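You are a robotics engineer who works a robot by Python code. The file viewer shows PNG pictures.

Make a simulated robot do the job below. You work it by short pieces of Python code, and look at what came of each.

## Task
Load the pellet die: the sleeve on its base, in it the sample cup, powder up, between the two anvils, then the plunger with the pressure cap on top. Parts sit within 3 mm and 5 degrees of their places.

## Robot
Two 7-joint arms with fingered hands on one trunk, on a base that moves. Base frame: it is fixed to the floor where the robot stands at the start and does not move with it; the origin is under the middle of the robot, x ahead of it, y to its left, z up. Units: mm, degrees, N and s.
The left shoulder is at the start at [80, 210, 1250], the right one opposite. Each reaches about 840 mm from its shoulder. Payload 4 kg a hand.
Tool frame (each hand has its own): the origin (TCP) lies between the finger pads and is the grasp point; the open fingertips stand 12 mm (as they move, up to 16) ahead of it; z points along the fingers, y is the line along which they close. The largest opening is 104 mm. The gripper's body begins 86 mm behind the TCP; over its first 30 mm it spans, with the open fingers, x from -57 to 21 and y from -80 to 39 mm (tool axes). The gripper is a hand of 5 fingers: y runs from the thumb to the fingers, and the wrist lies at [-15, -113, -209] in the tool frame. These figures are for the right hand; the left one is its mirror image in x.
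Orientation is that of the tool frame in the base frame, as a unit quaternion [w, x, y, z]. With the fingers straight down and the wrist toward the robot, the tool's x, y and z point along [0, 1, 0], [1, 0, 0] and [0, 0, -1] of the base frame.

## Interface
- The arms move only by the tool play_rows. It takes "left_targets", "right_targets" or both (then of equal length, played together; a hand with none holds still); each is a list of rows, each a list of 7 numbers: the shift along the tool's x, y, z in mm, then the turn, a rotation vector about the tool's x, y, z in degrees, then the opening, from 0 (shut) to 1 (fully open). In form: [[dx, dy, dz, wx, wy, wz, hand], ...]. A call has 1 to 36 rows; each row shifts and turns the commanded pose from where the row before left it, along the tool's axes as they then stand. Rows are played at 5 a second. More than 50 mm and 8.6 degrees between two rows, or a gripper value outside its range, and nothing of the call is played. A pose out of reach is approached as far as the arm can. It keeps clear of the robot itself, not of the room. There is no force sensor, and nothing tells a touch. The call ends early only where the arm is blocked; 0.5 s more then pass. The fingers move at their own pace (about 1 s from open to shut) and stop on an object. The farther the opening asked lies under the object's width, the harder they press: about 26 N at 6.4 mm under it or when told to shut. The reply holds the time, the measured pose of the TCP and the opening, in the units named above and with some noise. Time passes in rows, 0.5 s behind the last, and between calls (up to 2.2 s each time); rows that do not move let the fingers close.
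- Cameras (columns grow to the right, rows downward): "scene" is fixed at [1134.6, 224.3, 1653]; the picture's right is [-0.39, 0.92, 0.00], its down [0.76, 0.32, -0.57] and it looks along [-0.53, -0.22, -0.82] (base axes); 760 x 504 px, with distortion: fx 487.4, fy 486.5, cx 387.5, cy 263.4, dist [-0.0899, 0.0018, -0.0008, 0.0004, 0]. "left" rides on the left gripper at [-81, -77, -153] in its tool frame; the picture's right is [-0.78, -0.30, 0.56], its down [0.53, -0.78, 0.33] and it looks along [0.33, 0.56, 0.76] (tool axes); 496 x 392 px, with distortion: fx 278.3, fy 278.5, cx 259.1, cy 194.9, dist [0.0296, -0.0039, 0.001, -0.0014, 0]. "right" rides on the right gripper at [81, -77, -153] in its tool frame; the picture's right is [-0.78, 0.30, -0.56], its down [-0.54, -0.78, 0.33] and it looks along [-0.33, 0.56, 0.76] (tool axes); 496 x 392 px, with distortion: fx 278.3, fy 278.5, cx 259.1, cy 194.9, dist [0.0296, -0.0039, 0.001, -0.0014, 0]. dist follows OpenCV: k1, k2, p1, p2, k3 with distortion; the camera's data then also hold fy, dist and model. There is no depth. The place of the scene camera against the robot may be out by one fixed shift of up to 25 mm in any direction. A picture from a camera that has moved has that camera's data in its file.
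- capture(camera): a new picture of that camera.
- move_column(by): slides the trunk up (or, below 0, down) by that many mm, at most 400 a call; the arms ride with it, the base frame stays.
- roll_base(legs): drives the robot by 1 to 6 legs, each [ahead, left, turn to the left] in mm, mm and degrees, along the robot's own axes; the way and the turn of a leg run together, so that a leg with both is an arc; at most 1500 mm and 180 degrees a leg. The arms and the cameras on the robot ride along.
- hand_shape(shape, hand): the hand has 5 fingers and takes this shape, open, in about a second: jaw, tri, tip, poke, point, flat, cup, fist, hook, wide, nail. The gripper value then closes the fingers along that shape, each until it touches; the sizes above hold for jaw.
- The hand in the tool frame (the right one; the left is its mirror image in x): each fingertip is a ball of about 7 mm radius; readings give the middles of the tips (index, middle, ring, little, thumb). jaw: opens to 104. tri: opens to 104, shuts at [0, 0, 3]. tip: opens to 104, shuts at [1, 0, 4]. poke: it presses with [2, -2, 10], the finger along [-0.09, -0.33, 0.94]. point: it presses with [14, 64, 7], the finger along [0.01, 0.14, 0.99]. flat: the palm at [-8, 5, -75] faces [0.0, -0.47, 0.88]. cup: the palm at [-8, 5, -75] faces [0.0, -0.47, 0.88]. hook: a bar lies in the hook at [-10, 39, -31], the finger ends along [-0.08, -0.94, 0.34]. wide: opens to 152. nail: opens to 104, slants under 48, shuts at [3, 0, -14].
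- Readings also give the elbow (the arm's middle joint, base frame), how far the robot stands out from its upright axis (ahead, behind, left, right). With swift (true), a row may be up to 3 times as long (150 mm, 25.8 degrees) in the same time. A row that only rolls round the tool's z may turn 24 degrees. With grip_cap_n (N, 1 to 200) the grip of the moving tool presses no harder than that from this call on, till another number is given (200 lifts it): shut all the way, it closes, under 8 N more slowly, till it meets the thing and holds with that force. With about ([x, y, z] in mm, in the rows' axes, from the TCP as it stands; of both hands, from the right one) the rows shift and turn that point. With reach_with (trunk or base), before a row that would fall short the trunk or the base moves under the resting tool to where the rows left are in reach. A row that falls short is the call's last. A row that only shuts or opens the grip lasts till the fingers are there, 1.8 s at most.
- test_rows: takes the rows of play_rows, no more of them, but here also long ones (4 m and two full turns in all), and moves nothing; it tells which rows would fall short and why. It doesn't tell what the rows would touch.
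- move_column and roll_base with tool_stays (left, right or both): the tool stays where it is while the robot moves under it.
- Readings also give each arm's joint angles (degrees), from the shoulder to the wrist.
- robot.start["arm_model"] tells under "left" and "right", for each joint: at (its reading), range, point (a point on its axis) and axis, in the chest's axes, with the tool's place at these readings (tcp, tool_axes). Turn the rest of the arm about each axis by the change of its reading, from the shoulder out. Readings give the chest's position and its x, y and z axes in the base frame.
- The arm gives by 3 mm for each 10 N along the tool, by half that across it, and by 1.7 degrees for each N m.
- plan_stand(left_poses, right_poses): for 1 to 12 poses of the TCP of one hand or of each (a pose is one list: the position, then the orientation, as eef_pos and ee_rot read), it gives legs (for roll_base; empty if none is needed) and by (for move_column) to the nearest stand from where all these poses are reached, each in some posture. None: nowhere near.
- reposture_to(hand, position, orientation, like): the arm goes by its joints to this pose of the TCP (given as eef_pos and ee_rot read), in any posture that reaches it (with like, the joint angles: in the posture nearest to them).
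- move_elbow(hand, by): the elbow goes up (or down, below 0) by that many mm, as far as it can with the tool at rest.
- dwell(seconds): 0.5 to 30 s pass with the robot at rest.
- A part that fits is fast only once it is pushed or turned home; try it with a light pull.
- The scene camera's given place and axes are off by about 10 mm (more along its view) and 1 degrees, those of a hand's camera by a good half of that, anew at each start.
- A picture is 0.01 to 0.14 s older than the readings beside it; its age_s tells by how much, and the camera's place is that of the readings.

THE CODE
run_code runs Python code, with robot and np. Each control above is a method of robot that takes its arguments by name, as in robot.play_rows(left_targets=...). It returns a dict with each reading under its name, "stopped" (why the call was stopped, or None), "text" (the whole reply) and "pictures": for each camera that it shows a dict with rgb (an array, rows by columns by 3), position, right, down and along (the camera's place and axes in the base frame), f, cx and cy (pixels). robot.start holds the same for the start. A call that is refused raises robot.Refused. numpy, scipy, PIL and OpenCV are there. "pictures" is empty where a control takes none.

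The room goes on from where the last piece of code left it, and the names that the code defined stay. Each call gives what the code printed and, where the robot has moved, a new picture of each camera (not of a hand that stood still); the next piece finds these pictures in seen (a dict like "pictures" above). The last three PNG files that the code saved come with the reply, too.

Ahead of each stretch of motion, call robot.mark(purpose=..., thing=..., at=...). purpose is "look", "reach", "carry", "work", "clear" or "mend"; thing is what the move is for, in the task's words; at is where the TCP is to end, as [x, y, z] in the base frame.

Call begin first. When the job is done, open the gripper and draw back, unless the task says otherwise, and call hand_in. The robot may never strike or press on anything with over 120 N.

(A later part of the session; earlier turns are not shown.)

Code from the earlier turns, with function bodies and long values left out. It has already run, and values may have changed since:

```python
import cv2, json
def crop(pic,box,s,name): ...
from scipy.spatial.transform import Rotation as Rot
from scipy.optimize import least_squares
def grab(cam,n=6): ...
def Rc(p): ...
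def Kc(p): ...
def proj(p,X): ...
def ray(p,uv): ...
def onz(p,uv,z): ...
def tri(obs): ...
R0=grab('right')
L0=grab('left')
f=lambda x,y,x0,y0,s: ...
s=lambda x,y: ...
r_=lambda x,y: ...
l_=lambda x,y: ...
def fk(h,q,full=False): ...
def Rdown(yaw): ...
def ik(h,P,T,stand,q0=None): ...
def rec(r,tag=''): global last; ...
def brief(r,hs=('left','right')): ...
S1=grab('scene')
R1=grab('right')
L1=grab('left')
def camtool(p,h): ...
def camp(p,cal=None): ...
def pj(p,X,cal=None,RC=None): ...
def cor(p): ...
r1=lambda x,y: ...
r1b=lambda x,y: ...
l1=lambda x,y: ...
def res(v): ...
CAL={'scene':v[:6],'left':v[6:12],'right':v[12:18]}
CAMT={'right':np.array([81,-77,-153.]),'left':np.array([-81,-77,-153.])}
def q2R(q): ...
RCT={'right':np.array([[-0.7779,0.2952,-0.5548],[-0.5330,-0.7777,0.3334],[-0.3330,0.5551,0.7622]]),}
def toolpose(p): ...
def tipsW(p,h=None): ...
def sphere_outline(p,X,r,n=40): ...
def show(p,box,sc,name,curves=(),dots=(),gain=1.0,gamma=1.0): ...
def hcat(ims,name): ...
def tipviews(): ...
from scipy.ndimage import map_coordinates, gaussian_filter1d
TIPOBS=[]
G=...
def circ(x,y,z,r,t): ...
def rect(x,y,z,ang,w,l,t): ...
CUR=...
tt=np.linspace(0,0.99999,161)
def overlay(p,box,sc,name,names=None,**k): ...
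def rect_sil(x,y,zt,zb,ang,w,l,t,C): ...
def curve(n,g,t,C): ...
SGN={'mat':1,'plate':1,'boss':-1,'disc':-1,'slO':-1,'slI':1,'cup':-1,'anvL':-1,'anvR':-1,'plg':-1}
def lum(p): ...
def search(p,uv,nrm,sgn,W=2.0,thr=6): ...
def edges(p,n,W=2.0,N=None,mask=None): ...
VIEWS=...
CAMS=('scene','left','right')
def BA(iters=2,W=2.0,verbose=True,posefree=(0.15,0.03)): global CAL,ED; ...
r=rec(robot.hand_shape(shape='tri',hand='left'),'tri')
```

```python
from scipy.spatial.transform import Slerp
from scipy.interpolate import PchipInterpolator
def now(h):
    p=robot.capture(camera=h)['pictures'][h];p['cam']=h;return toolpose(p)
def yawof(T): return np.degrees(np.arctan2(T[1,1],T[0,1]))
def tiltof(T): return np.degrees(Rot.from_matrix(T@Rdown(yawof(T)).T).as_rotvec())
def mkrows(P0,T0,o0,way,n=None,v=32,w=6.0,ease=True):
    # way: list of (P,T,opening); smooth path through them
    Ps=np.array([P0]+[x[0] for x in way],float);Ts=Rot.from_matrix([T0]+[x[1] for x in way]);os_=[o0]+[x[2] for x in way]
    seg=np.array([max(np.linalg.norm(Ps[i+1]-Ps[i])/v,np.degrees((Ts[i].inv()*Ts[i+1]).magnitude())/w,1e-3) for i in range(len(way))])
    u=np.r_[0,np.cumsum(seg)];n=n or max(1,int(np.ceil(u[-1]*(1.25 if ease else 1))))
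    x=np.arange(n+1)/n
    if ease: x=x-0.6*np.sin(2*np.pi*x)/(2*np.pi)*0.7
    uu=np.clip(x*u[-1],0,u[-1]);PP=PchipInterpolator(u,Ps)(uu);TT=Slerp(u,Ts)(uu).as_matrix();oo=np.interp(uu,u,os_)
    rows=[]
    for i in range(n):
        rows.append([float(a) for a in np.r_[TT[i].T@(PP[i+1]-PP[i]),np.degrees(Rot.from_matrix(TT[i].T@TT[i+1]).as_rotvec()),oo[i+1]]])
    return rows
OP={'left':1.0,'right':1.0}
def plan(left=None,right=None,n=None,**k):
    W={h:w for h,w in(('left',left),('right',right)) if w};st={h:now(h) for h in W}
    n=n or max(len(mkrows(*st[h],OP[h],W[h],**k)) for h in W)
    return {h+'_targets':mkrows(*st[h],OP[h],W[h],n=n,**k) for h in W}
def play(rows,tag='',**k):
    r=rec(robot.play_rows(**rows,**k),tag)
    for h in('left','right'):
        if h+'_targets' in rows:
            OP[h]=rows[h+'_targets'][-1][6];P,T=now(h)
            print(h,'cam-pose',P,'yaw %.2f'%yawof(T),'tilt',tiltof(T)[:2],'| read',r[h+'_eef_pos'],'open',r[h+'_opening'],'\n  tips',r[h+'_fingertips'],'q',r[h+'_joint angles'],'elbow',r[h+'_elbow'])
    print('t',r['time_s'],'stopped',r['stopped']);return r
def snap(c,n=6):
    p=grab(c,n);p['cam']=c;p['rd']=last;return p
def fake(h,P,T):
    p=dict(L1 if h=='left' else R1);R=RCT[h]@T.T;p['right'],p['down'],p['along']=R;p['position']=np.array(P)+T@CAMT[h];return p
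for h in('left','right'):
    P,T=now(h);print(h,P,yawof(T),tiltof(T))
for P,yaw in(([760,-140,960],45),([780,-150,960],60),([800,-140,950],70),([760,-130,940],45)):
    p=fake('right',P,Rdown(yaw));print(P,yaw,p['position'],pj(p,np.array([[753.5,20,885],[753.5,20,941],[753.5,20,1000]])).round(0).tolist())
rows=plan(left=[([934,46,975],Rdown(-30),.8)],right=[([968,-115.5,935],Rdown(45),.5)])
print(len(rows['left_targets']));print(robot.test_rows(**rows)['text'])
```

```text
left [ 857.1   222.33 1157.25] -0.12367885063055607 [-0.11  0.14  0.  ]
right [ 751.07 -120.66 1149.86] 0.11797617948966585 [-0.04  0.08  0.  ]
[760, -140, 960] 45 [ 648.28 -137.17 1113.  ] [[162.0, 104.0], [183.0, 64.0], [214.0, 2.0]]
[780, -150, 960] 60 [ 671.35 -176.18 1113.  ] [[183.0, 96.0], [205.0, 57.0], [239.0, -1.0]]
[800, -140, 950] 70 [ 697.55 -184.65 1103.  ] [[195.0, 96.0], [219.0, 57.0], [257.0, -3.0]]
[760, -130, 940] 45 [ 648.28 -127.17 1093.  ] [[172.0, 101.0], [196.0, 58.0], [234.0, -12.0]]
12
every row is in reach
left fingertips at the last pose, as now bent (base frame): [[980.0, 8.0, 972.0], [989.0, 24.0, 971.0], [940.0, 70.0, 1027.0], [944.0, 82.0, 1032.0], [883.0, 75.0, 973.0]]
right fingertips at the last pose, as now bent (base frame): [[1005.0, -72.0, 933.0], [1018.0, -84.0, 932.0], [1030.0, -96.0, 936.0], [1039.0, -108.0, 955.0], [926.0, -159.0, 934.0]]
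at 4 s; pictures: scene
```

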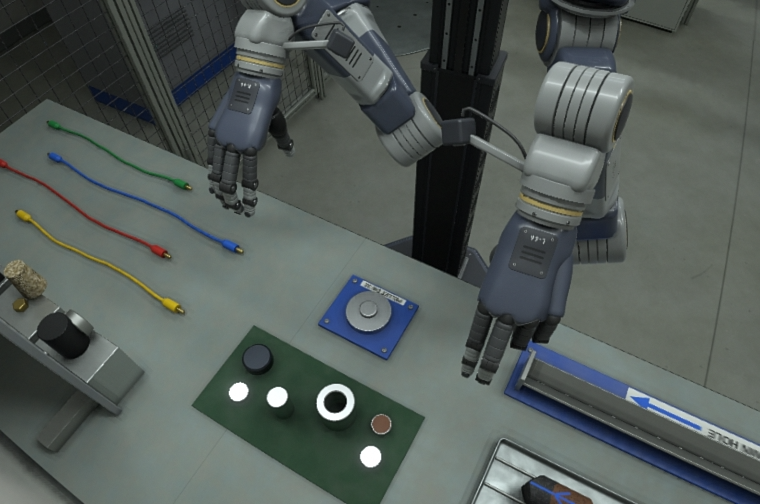

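```python
robot.mark(purpose='reach',thing='sleeve (left hand) and first anvil (right hand)',at=[934,46,955])
r=rec(robot.hand_shape(shape='tri',hand='right'),'tri')
rows=plan(left=[([934,46,955],Rdown(-30),.8)],right=[([968,-115.5,915],Rdown(45),.48)])
r=play(rows,'hover1')
S2=snap('scene');L2=snap('left');R2=snap('right')
for p,nm in((L2,'a.png'),(R2,'b.png')):
    C=camp(p)[1];show(p,(0,0,496,392),2,nm,[pj(p,curve(n,G,tt,C)) for n in CUR if n not in('plate','boss','disc')]+[sphere_outline(p,x,7) for x in tipsW(p)[[0,1,4]]])
```

```text
left cam-pose [935.37  45.17 956.22] yaw -29.97 tilt [-0.01 -0.23] | read [934.0, 44.8, 955.5] open 85.7 
  tips [[-7.7, 49.6, 4.0], [9.0, 49.2, 3.5], [24.1, -7.3, -54.7], [36.0, -8.6, -61.0], [0.3, -50.4, 3.1]] q [6.3, 48.7, -32.6, 70.0, 27.7, -74.3, -3.2] elbow [598.2, 243.7, 1041.5]
right cam-pose [ 967.87 -116.94  915.55] yaw 45.24 tilt [0.23 0.17] | read [968.7, -116.9, 916.2] open 49.6 
  tips [[9.4, 31.9, 4.0], [-7.8, 31.8, 4.0], [-25.1, -7.1, -55.1], [-36.3, -7.9, -62.1], [0.5, -33.0, 3.0]] q [-24.3, 64.0, 66.0, 51.7, -20.4, -77.0, -70.4] elbow [622.4, -86.1, 1110.8]
t 8.6 stopped None
at 9 s; pictures: scene, right, left, a.png, b.png
```

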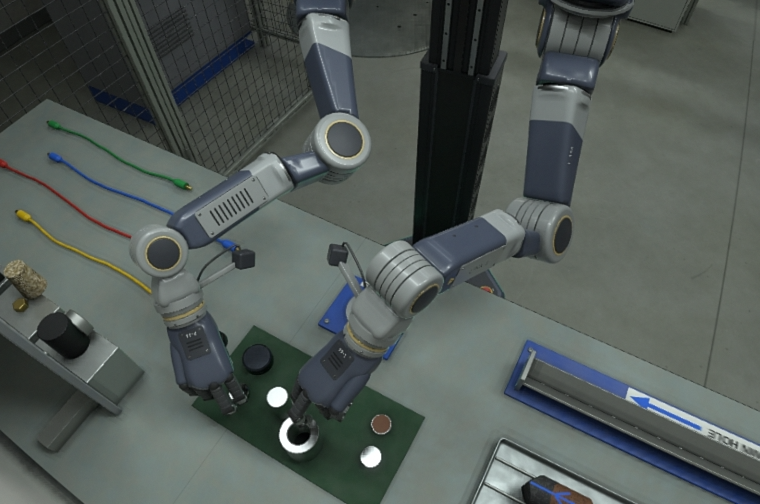

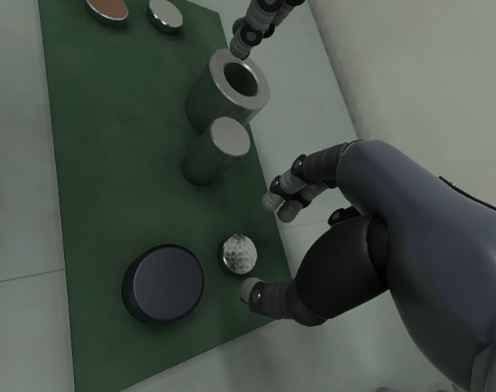

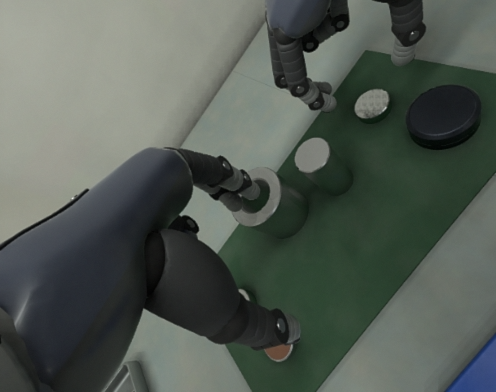

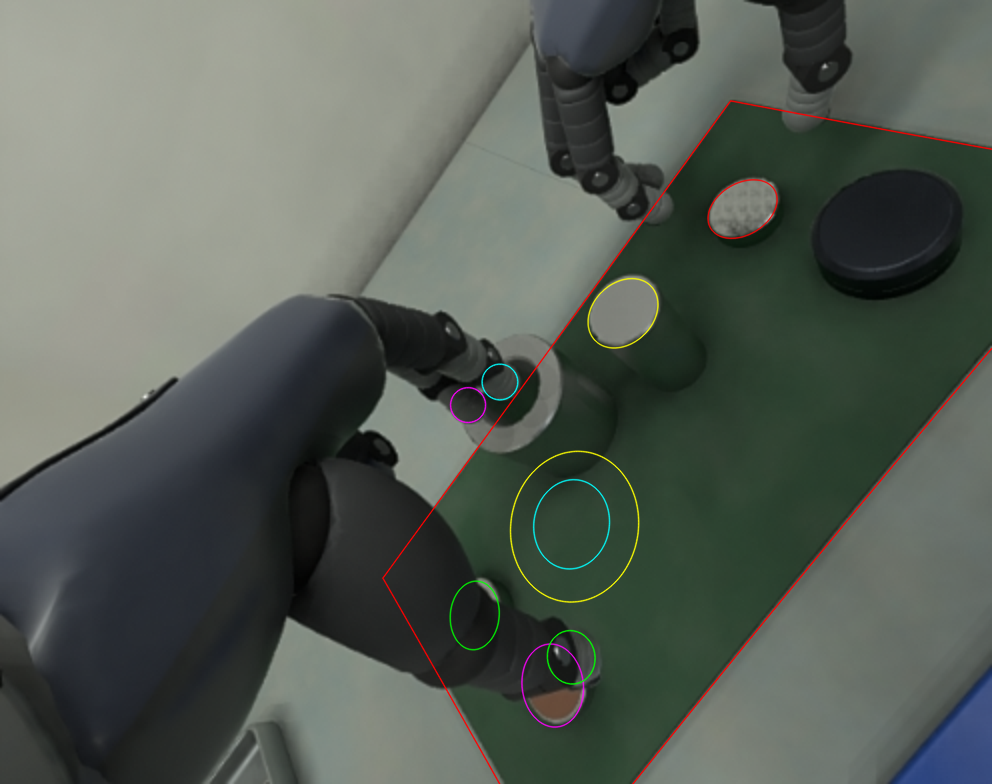

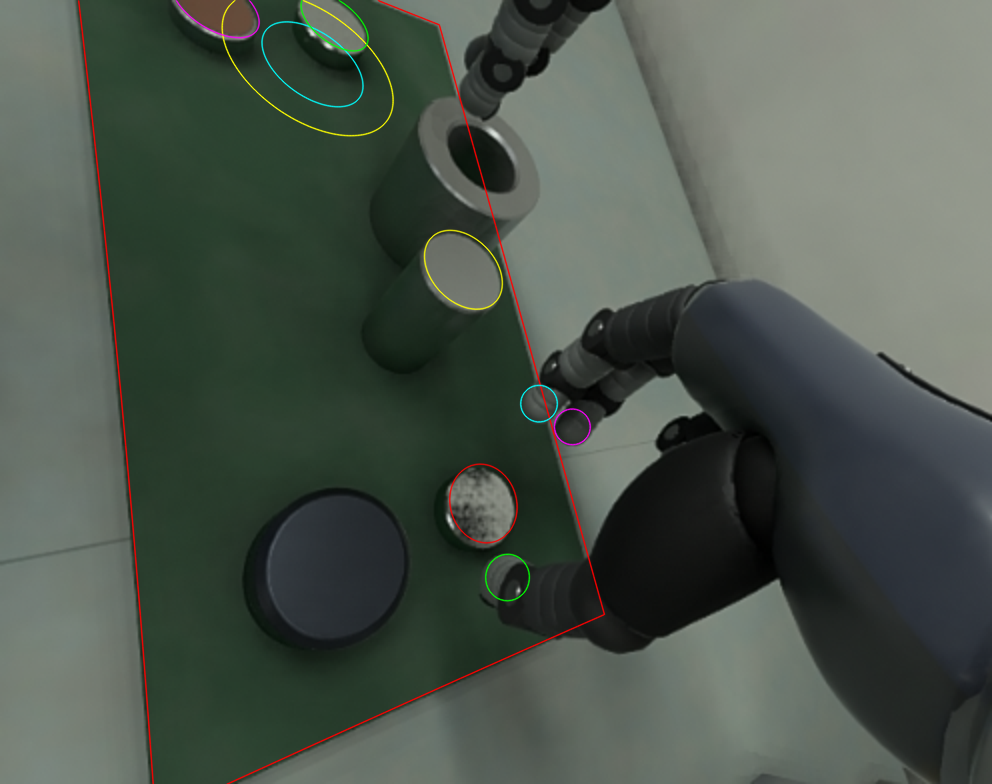

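```python
X,e=tri([(cor(R2),(481/2,157/2)),(cor(S2),(299,436)),(cor(L2),(511/2,392/2))]);print(X,e)
for k in('sx','sy'): G[k+'2']=float(X[0 if k=='sx' else 1])
CUR['slO2']=lambda g,t:circ(g['sx2'],g['sy2'],g['sz'],g['sR'],t);SGN['slO2']=-1
CUR['slI2']=lambda g,t:circ(g['sx2'],g['sy2'],g['sz'],g['sr'],t);SGN['slI2']=1
ns=['slO2','slI2','plg','anvR','anvL','cup']
overlay(S2,(180,300,440,504),4,'a.png',ns);overlay(R2,(170,20,300,200),6,'b.png',ns,gamma=.8);overlay(L2,(210,60,400,260),5,'c.png',ns,gamma=.8)
```

```text
[998.89  18.58 915.64] [array([0.8, 1.7]), array([-0.4, -0.7]), array([-1.2,  2. ])]
at 9 s; pictures: a.png, b.png, c.png
```

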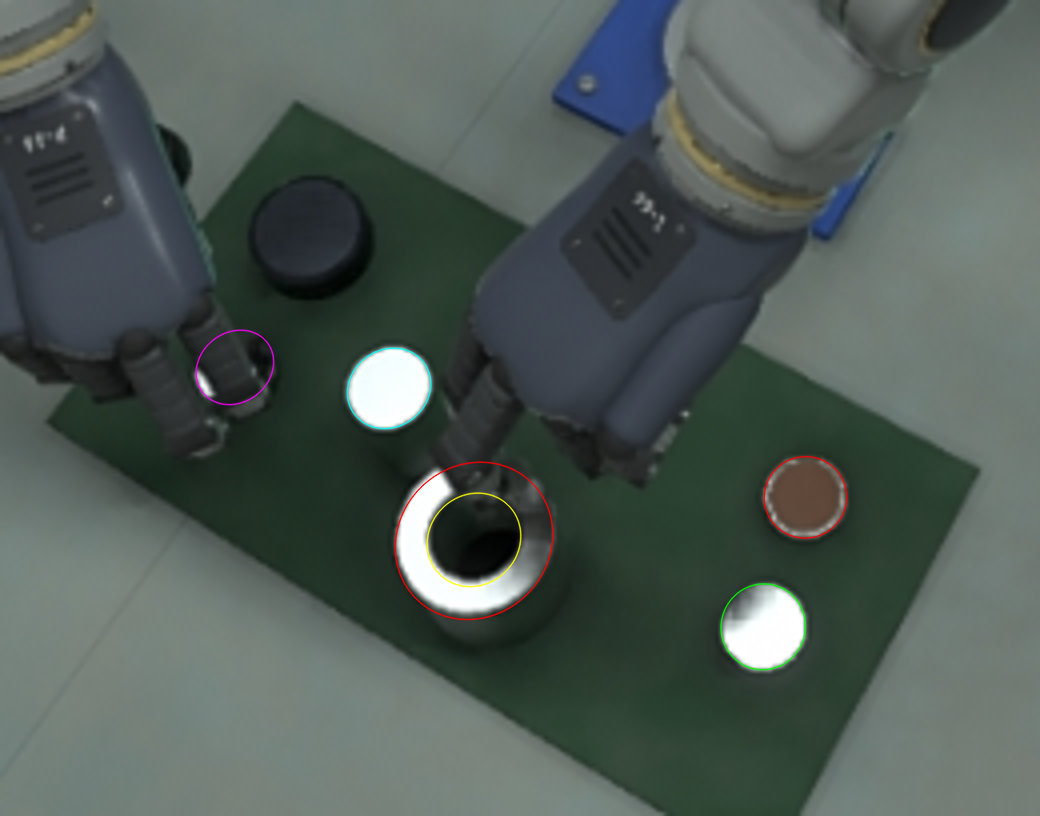

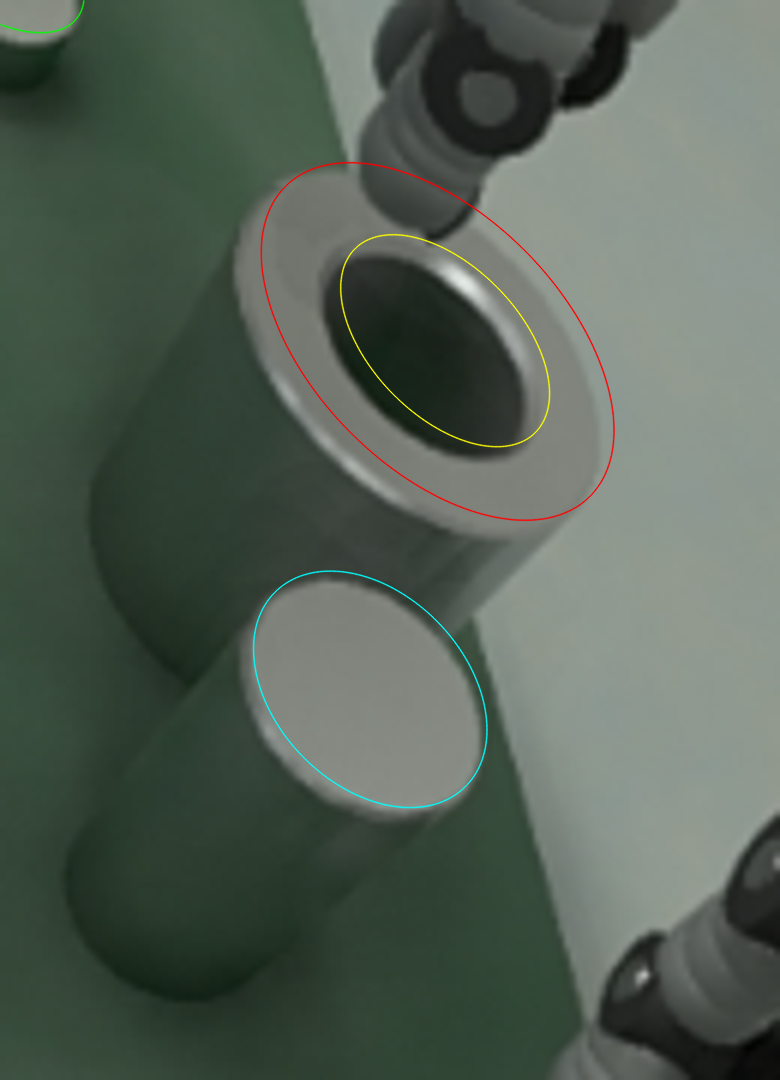

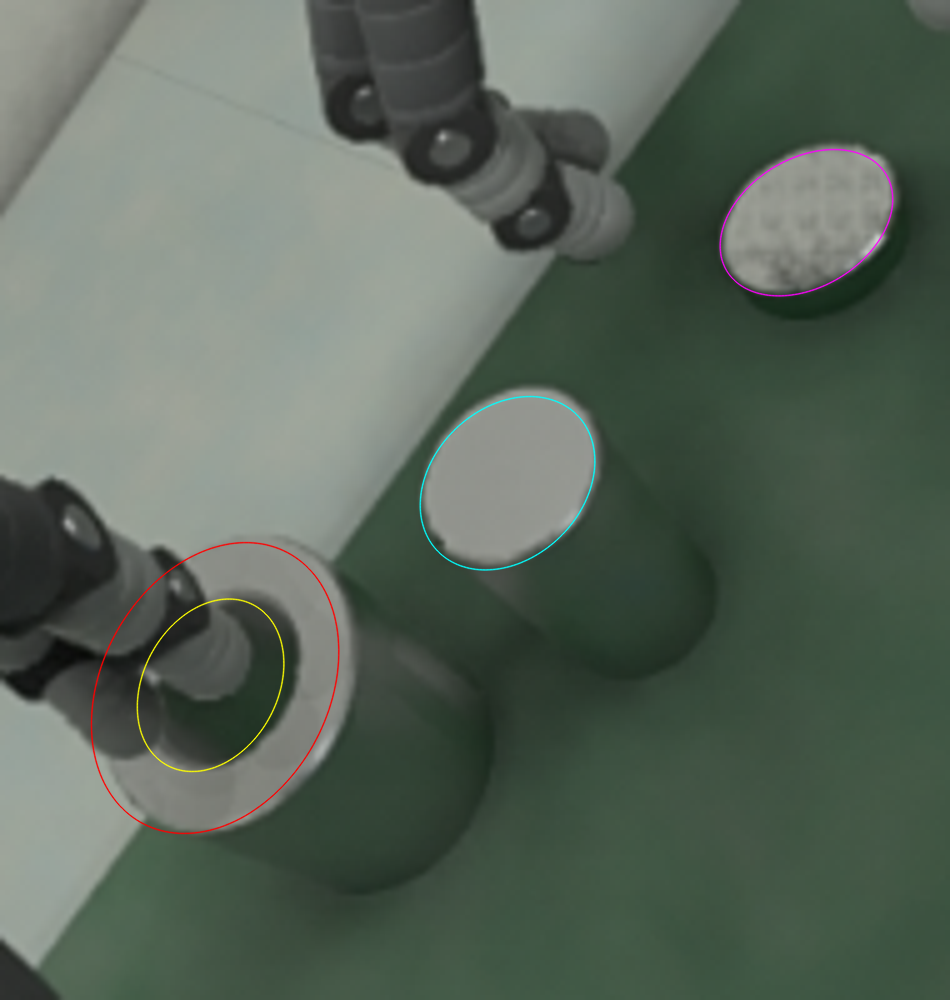

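```python
def notin(*polys):
    def m(uv):
        ok=np.ones(len(uv),bool)
        for P_ in polys:
            c=np.array(P_,np.float32);ok&=np.array([cv2.pointPolygonTest(c,(float(x),float(y)),True)<-2 for x,y in uv])
        return ok
    return m
G['sx2']-=2.0;G['sy2']+=.7
mL2=notin([(0,245),(150,145),(225,155),(262,185),(245,215),(222,235),(252,300),(303,312),(303,345),(215,348),(150,315),(130,392),(0,392)],[(262,0),(430,0),(428,45),(412,68),(390,66),(338,112),(305,112),(272,85)],[(240,165),(285,165),(300,200),(250,245),(215,235)],[(290,132),(335,132),(335,175),(290,175)])
mR2=notin([(258,200),(275,172),(350,138),(496,190),(496,392),(420,370),(385,295),(310,330),(238,303),(238,276),(295,275),(300,235),(280,225)],[(228,55),(235,15),(250,0),(305,0),(245,62)],[(210,47),(250,47),(272,95),(255,130),(245,160),(205,150)])
mR2b=notin([(228,55),(235,15),(250,0),(305,0),(245,62)])
mR2c=notin([(258,200),(275,172),(350,138),(496,190),(496,392),(420,370),(385,295),(310,330),(238,303),(238,276),(295,275),(300,235),(280,225)])
mL2b=notin([(150,145),(225,155),(262,185),(245,215),(222,235),(200,200)])
mS2=notin([(150,250),(215,320),(250,400),(235,418),(170,400)],[(285,420),(297,370),(370,240),(440,260),(350,425),(320,432),(300,432)])
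VIEWS+=[(L2,['mat'],mL2),(L2,['plg','anvR'],None),(R2,['mat'],mR2),(R2,['plg','anvR','cup','anvL'],mR2c),(S2,['slO2','slI2','mat','plg','cup'],mS2),(R2,['slO2'],mR2b),(L2,['slO2'],mL2b)]
for p,x0,y0,sc,l in((R2,0,0,2,[(538,404),(572,428)]),(L2,0,0,2,[(500,382),(468,405)])): pass
# thumb tip picks were only guesses: drop them
TIPOBS=TIPOBS[:6]
def BAv():
    print({k:v.round(2).tolist() for k,v in CAL.items()});print({k:round(float(x),2) for k,x in G.items()})
BA(2,W=3.0,verbose=False);BA(2,W=1.5)
ns=['mat','slO2','slI2','plg','anvR','anvL','cup']
def ov(p,box,sc,name,ns,tips=(),**k):
    C=camp(p)[1];return show(p,box,sc,name,[pj(p,curve(n,G,tt,C)) for n in ns]+[sphere_outline(p,x,7) for q in tips for x in tipsW(q)[[0,1,4]]],**k)
ov(R2,(170,0,330,310),4,'b.png',ns,tips=(L2,R2),gamma=.8);ov(L2,(210,30,440,260),5,'c.png',ns,tips=(L2,R2),gamma=.8)
```

```text
{'scene': array([-3.56,  6.1 , 27.24, -0.22,  0.36, -0.42]), 'left': array([ 3.69, -4.38, -4.03,  0.2 ,  0.56, -0.57]), 'right': array([-8.42,  1.53, -9.12, -0.09, -0.54,  0.07])}
sd [0.66 1.1  0.69 0.07 0.04 0.03 0.43 0.27 0.58 0.02 0.02 0.02 0.41 0.27 0.57 0.01 0.02 0.02]
{'mx': 951.79, 'my': -4.76, 'ma': -6.53, 'mw': 170.08, 'ml': 340.01, 'mz': 863.43, 'px': 753.13, 'py': 17.87, 'pa': -6.55, 'pw': 119.73, 'pl': 140.06, 'pz': 868.3, 'bx': 752.98, 'by': 18.08, 'bz': 889.71, 'br': 14.44, 'dz': 883.15, 'dr': 39.78, 'sx': 933.32, 'sy': 44.8, 'sz': 919.07, 'sR': 28.53, 'sr': 17.0, 'cx': 925.77, 'cy': 115.0, 'cz': 873.19, 'cr': 15.97, 'lx': 977.66, 'ly': 119.8, 'az': 875.58, 'ar': 15.82, 'rx': 967.69, 'ry': -117.65, 'ux': 961.63, 'uy': -38.12, 'uz': 923.58, 'ur': 15.69, 'tz': 861.96, 'sx2': 996.15, 'sy2': 16.34}
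scene mat:0.00/0.11 plate:-0.00/0.37 boss:0.01/0.20 disc:-0.09/0.22 slO:0.10/0.12 slI:-0.15/0.15 cup:-0.09/0.17 anvL:0.09/0.17 anvR:-0.00/0.15 plg:0.00/0.10
right mat:-0.10/0.29 plate:0.15/0.13 boss:-0.11/0.22 disc:-0.10/0.21 slO:-0.15/0.28 slI:0.35/0.40 cup:0.00/0.41 anvL:-0.01/0.35 anvR:-0.20/0.27 plg:-0.21/0.59
left mat:-0.00/0.10 plate:0.01/0.28 boss:-0.09/0.23 disc:-0.05/0.27 slO:-0.20/0.27 slI:0.30/0.26 cup:0.00/0.27 anvL:-0.00/0.20 plg:-0.59/0.32
right mat:-0.01/0.15 plate:-0.18/0.19 boss:0.19/0.23 disc:0.10/0.15 slO:-0.15/0.35 slI:0.40/0.34 cup:0.00/0.32 anvL:-0.01/0.32 anvR:0.10/0.16 plg:-0.00/0.17
left mat:-0.01/0.22 slO:0.10/0.16 slI:-0.20/0.55 cup:-0.09/0.14 anvL:0.14/0.30
left mat:0.00/0.13 plg:-0.05/0.33 anvR:-0.11/0.26 slO2:0.16/0.36
left mat:0.00/0.13 plg:-0.05/0.33 anvR:-0.11/0.26 slO2:0.16/0.36
right mat:0.02/0.14 plg:-0.09/0.56 anvR:-0.01/0.41 cup:0.01/0.10 anvL:-0.11/0.34 slO2:-0.40/0.33
right mat:0.02/0.14 plg:-0.09/0.56 anvR:-0.01/0.41 cup:0.01/0.10 anvL:-0.11/0.34 slO2:-0.40/0.33
scene slO2:-0.10/0.13 slI2:-0.30/0.16 mat:0.00/0.10 plg:0.00/0.10 cup:-0.09/0.18
right mat:0.02/0.14 plg:-0.09/0.56 anvR:-0.01/0.41 cup:0.01/0.10 anvL:-0.11/0.34 slO2:-0.40/0.33
left mat:0.00/0.13 plg:-0.05/0.33 anvR:-0.11/0.26 slO2:0.16/0.36
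tips [[-1.0, 0.2], [-0.6, -0.4], [-0.5, -0.1], [-0.8, 0.6], [-2.0, 0.5], [-1.2, 0.5]]
at 9 s; pictures: b.png, c.png
```

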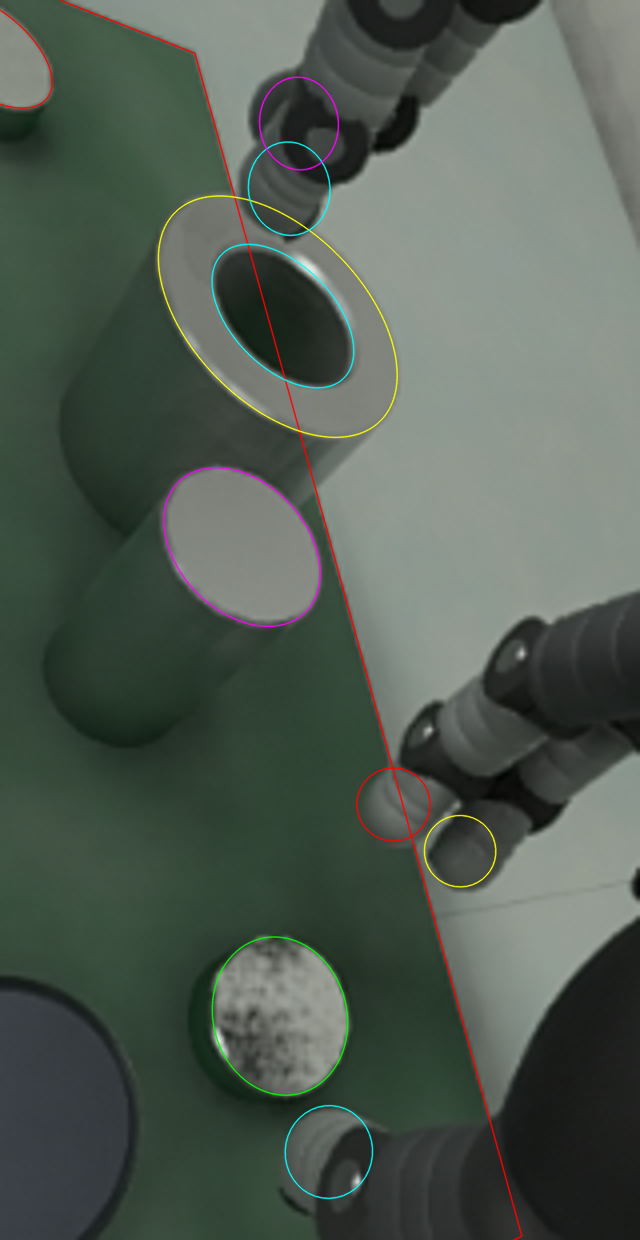

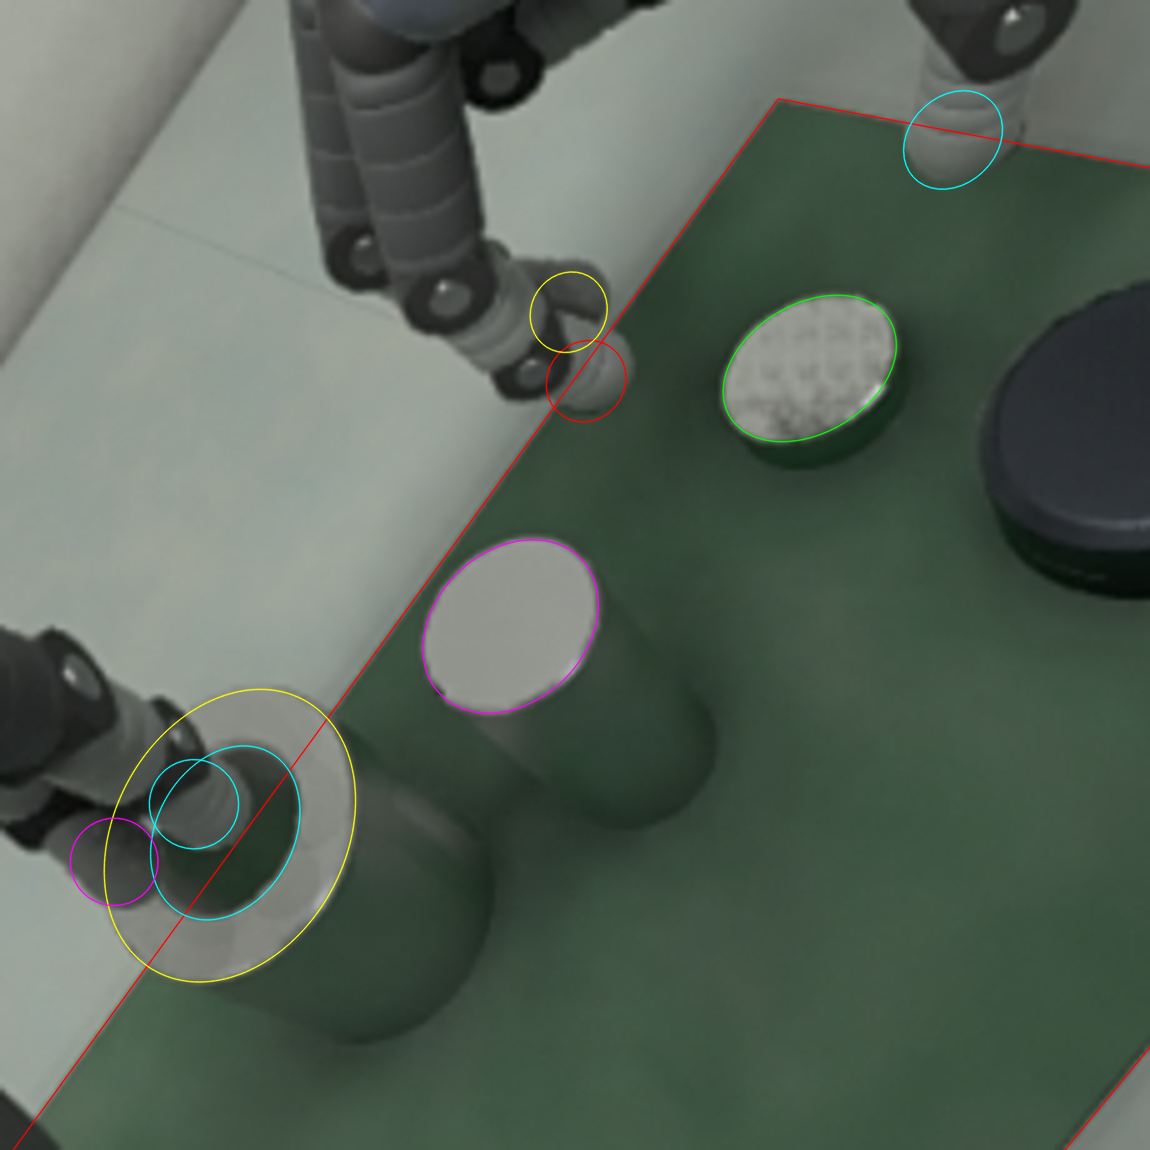

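```python
TIPOBS=TIPOBS[:6]
for p,q,i,xy,o,sc in[(R2,L2,0,(281,192),(170,0),4),(R2,R2,0,(392,805),(170,0),4),(R2,R2,1,(462,853),(170,0),4),
   (L2,R2,0,(594,371),(210,30),5),(L2,R2,1,(569,300),(210,30),5),(L2,R2,4,(955,138),(210,30),5),(L2,L2,0,(207,805),(210,30),5),(L2,L2,1,(120,863),(210,30),5)]:
    TIPOBS.append((p,tipsW(q)[i],f(*xy,*o,sc),0.8))
import inspect
def BA(iters=2,W=2.0,verbose=True):
    global CAL,ED
    ks=list(G)
    for it in range(iters):
        ED=[e for p,ns,mk in VIEWS for n in ns for e in [edges(p,n,W,mask=mk)] if e]
        def un(v): return {c:v[6*i:6*i+6] for i,c in enumerate(CAMS)},dict(zip(ks,v[18:]))
        g0=np.array([G[k] for k in ks])
        def res(v,split=False):
            cal,g=un(v);o=[];rc={}
            for e in ED:
                p=e['p']
                if id(p) not in rc: rc[id(p)]=camp(p,cal)
                RC=rc[id(p)];o.append(((pj(p,curve(e['n'],g,e['t'],RC[1]),RC=RC)-e['e'])*e['nrm']).sum(1)/0.3)
            if split: return o
            for p,X,uv,sg in TIPOBS: o.append((pj(p,X,cal)[0]-uv)/sg)
            o+=[v[:6]/[30,30,30,1,1,1],v[6:12]/[9,9,9,.6,.6,.6],v[12:18]/[9,9,9,.6,.6,.6],(v[18:]-g0)/50]
            return np.concatenate(o)
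        sol=least_squares(res,np.r_[np.concatenate([CAL[c] for c in CAMS]),g0],loss='soft_l1',x_scale='jac')
        CAL,g=un(sol.x);G.update(g)
    if verbose:
        BAv();o=res(sol.x,True);done=[]
        for p,_,_ in VIEWS:
            if id(p) in done: continue
            done.append(id(p));print(p['cam'],' '.join('%s:%.2f/%.2f'%(e['n'],np.median(x)*.3,np.std(x)*.3) for e,x in zip(ED,o) if e['p'] is p))
        print('tips',[np.round(pj(p,X)[0]-uv,1).tolist() for p,X,uv,sg in TIPOBS])
BA(2,W=1.5)
# cap
CUR['capT']=lambda g,t:circ(g['kx'],g['ky'],g['kz'],g['kr'],t)
CUR['capS']=lambda g,t:circ(g['kx'],g['ky'],g['kz']-2,g['kr']+2,t)
CUR['capB']=lambda g,t:circ(g['kx'],g['ky'],g['mz'],g['kr']+2,t)
X,e=tri([(cor(R2),(334/2,564/2)),(cor(S1),s(309,389)),(cor(L2),(887/2,222/2)),(cor(R1),r1(1000,828))]);print(X,e)
G.update(kx=X[0],ky=X[1],kz=X[2],kr=22.)
ns=['capT','capS','capB']
hcat([ov(R2,(110,230,220,335),5,None,ns,gamma=.55),ov(L2,(395,70,496,165),5,None,ns,gamma=.55)],'a.png')
```

```text
{'scene': [-3.41, 5.81, 26.98, -0.21, 0.37, -0.42], 'left': [3.39, -4.45, -4.28, 0.19, 0.55, -0.57], 'right': [-8.16, 1.34, -9.4, -0.09, -0.53, 0.07]}
{'mx': 951.82, 'my': -4.71, 'ma': -6.53, 'mw': 170.07, 'ml': 340.01, 'mz': 863.84, 'px': 753.15, 'py': 17.92, 'pa': -6.55, 'pw': 119.74, 'pl': 140.06, 'pz': 868.73, 'bx': 753.03, 'by': 18.12, 'bz': 890.09, 'br': 14.44, 'dz': 883.53, 'dr': 39.78, 'sx': 933.35, 'sy': 44.85, 'sz': 919.48, 'sR': 28.52, 'sr': 17.0, 'cx': 925.79, 'cy': 115.05, 'cz': 873.6, 'cr': 15.97, 'lx': 977.7, 'ly': 119.85, 'az': 875.99, 'ar': 15.82, 'rx': 967.73, 'ry': -117.59, 'ux': 961.67, 'uy': -38.06, 'uz': 923.97, 'ur': 15.7, 'tz': 862.36, 'sx2': 996.18, 'sy2': 16.4}
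scene mat:0.01/0.10 plate:0.00/0.39 boss:0.00/0.20 disc:-0.10/0.22 slO:0.10/0.12 slI:-0.15/0.15 cup:-0.09/0.17 anvL:0.09/0.17 anvR:0.00/0.15 plg:0.00/0.10
right mat:-0.10/0.29 plate:0.15/0.13 boss:-0.10/0.22 disc:-0.10/0.21 slO:-0.10/0.28 slI:0.35/0.40 cup:0.00/0.42 anvL:0.00/0.35 anvR:-0.20/0.26 plg:-0.20/0.59
left mat:0.00/0.10 plate:0.01/0.28 boss:-0.10/0.23 disc:-0.05/0.27 slO:-0.20/0.27 slI:0.30/0.26 cup:0.01/0.27 anvL:-0.01/0.20 plg:-0.60/0.32
right mat:-0.00/0.15 plate:-0.11/0.18 boss:0.20/0.22 disc:0.10/0.14 slO:-0.15/0.36 slI:0.40/0.34 cup:0.00/0.32 anvL:-0.05/0.32 anvR:0.10/0.17 plg:-0.00/0.17
left mat:-0.00/0.22 slO:0.10/0.16 slI:-0.20/0.56 cup:-0.09/0.14 anvL:0.15/0.30
left mat:-0.00/0.13 plg:-0.05/0.32 anvR:-0.10/0.26 slO2:0.15/0.36
right mat:0.01/0.13 plg:-0.10/0.56 anvR:-0.01/0.41 cup:0.01/0.10 anvL:-0.11/0.35 slO2:-0.39/0.33
scene slO2:-0.10/0.13 slI2:-0.30/0.15 mat:0.00/0.10 plg:0.00/0.10 cup:-0.10/0.17
tips [[-1.3, 0.5], [-0.9, -0.2], [-0.9, 0.1], [-0.4, 0.7], [-1.6, 0.6], [-0.8, 0.6], [1.6, -0.2], [-0.1, -0.0], [-1.0, -0.4], [-1.5, 2.2], [0.0, 2.6], [-0.4, 0.7], [-2.3, -0.1], [-0.8, -0.2]]
[ 904.53 -118.2   882.65] [array([ 0.1, -0.1]), array([-0.1, -0.5]), array([-2. ,  1.1]), array([0.2, 0.4])]
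at 9 s; pictures: a.png
```

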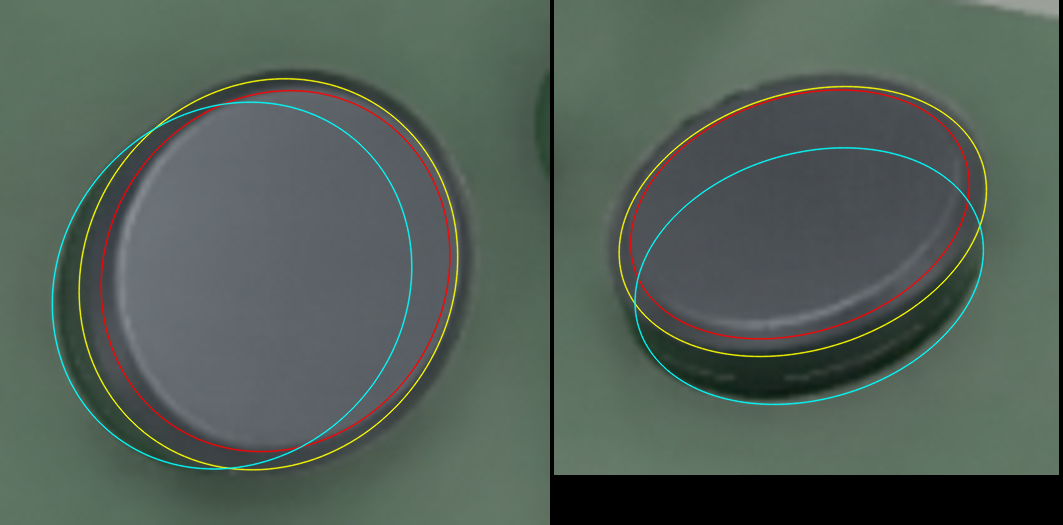

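```python
Xd,e=tri([(cor(R2),f(423,745,170,0,4)),(cor(L2),f(532,370,210,30,5))]);P,T=toolpose(R2);print('index last joint in tool',T.T@(Xd-P),e)
TL=Rdown(-30);TR=Rdown(45)
gl=np.array([G['sx2'],G['sy2'],903])-TL@[.65,0,0];gr=np.array([G['rx'],G['ry'],878.0])-TR@[.8,.3,0]
rows=plan(left=[(gl+[-8,4,49],TL,.8),(gl+[0,0,32],TL,.8),(gl,TL,.8)],right=[(gr+[0,0,15],TR,.46),(gr,TR,.46)],v=18)
t=robot.test_rows(**rows)['text'];print(len(rows['left_targets']),t)
if 'every row is in reach' in t:
    robot.mark(purpose='reach',thing='sleeve (left hand) and first anvil (right hand)',at=gl.round(1).tolist())
    r=play(rows,'down1');print(gl,gr)
    S3=snap('scene');L3=snap('left');R3=snap('right')
    ns=['slO2','slI2','plg','anvR']
    ov(R3,(190,40,370,300),4,'b.png',ns,tips=(L3,R3),gamma=.8);ov(L3,(200,80,480,330),4,'c.png',ns,tips=(L3,R3),gamma=.8)
```

```text
index last joint in tool [ 14.2   37.09 -10.  ] [array([ 0.3, -0.1]), array([0.2, 0.2])]
8 every row is in reach
left fingertips at the last pose, as now bent (base frame): [[1033.0, -15.0, 898.0], [1041.0, 0.0, 898.0], [1001.0, 41.0, 957.0], [1005.0, 51.0, 963.0], [951.0, 41.0, 899.0]]
right fingertips at the last pose, as now bent (base frame): [[985.0, -90.0, 875.0], [997.0, -102.0, 875.0], [981.0, -142.0, 934.0], [988.0, -151.0, 941.0], [945.0, -142.0, 876.0]]
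left cam-pose [993.97  16.51 901.23] yaw -29.99 tilt [0.09 0.23] | read [995.5, 16.6, 901.3] open 85.7 
  tips [[-7.7, 49.6, 4.0], [9.0, 49.2, 3.5], [24.1, -7.3, -54.7], [36.0, -8.6, -61.0], [0.3, -50.4, 3.1]] q [-2.8, 56.9, -30.5, 42.1, 30.3, -57.9, -8.5] elbow [630.9, 209.0, 1071.1]
right cam-pose [ 967.83 -118.99  876.88] yaw 44.67 tilt [-0.31  0.18] | read [968.4, -120.2, 877.7] open 48.5 
  tips [[8.7, 31.1, 3.5], [-8.3, 30.4, 4.5], [-25.1, -7.1, -55.1], [-36.3, -7.9, -62.1], [0.3, -30.9, 2.9]] q [-23.3, 60.9, 66.3, 48.3, -18.6, -71.9, -71.4] elbow [617.6, -91.1, 1095.8]
t 11.3 stopped None
[995.85  15.84 903.  ] [ 968.09 -118.37  878.  ]
at 11 s; pictures: scene, right, left, b.png, c.png
```

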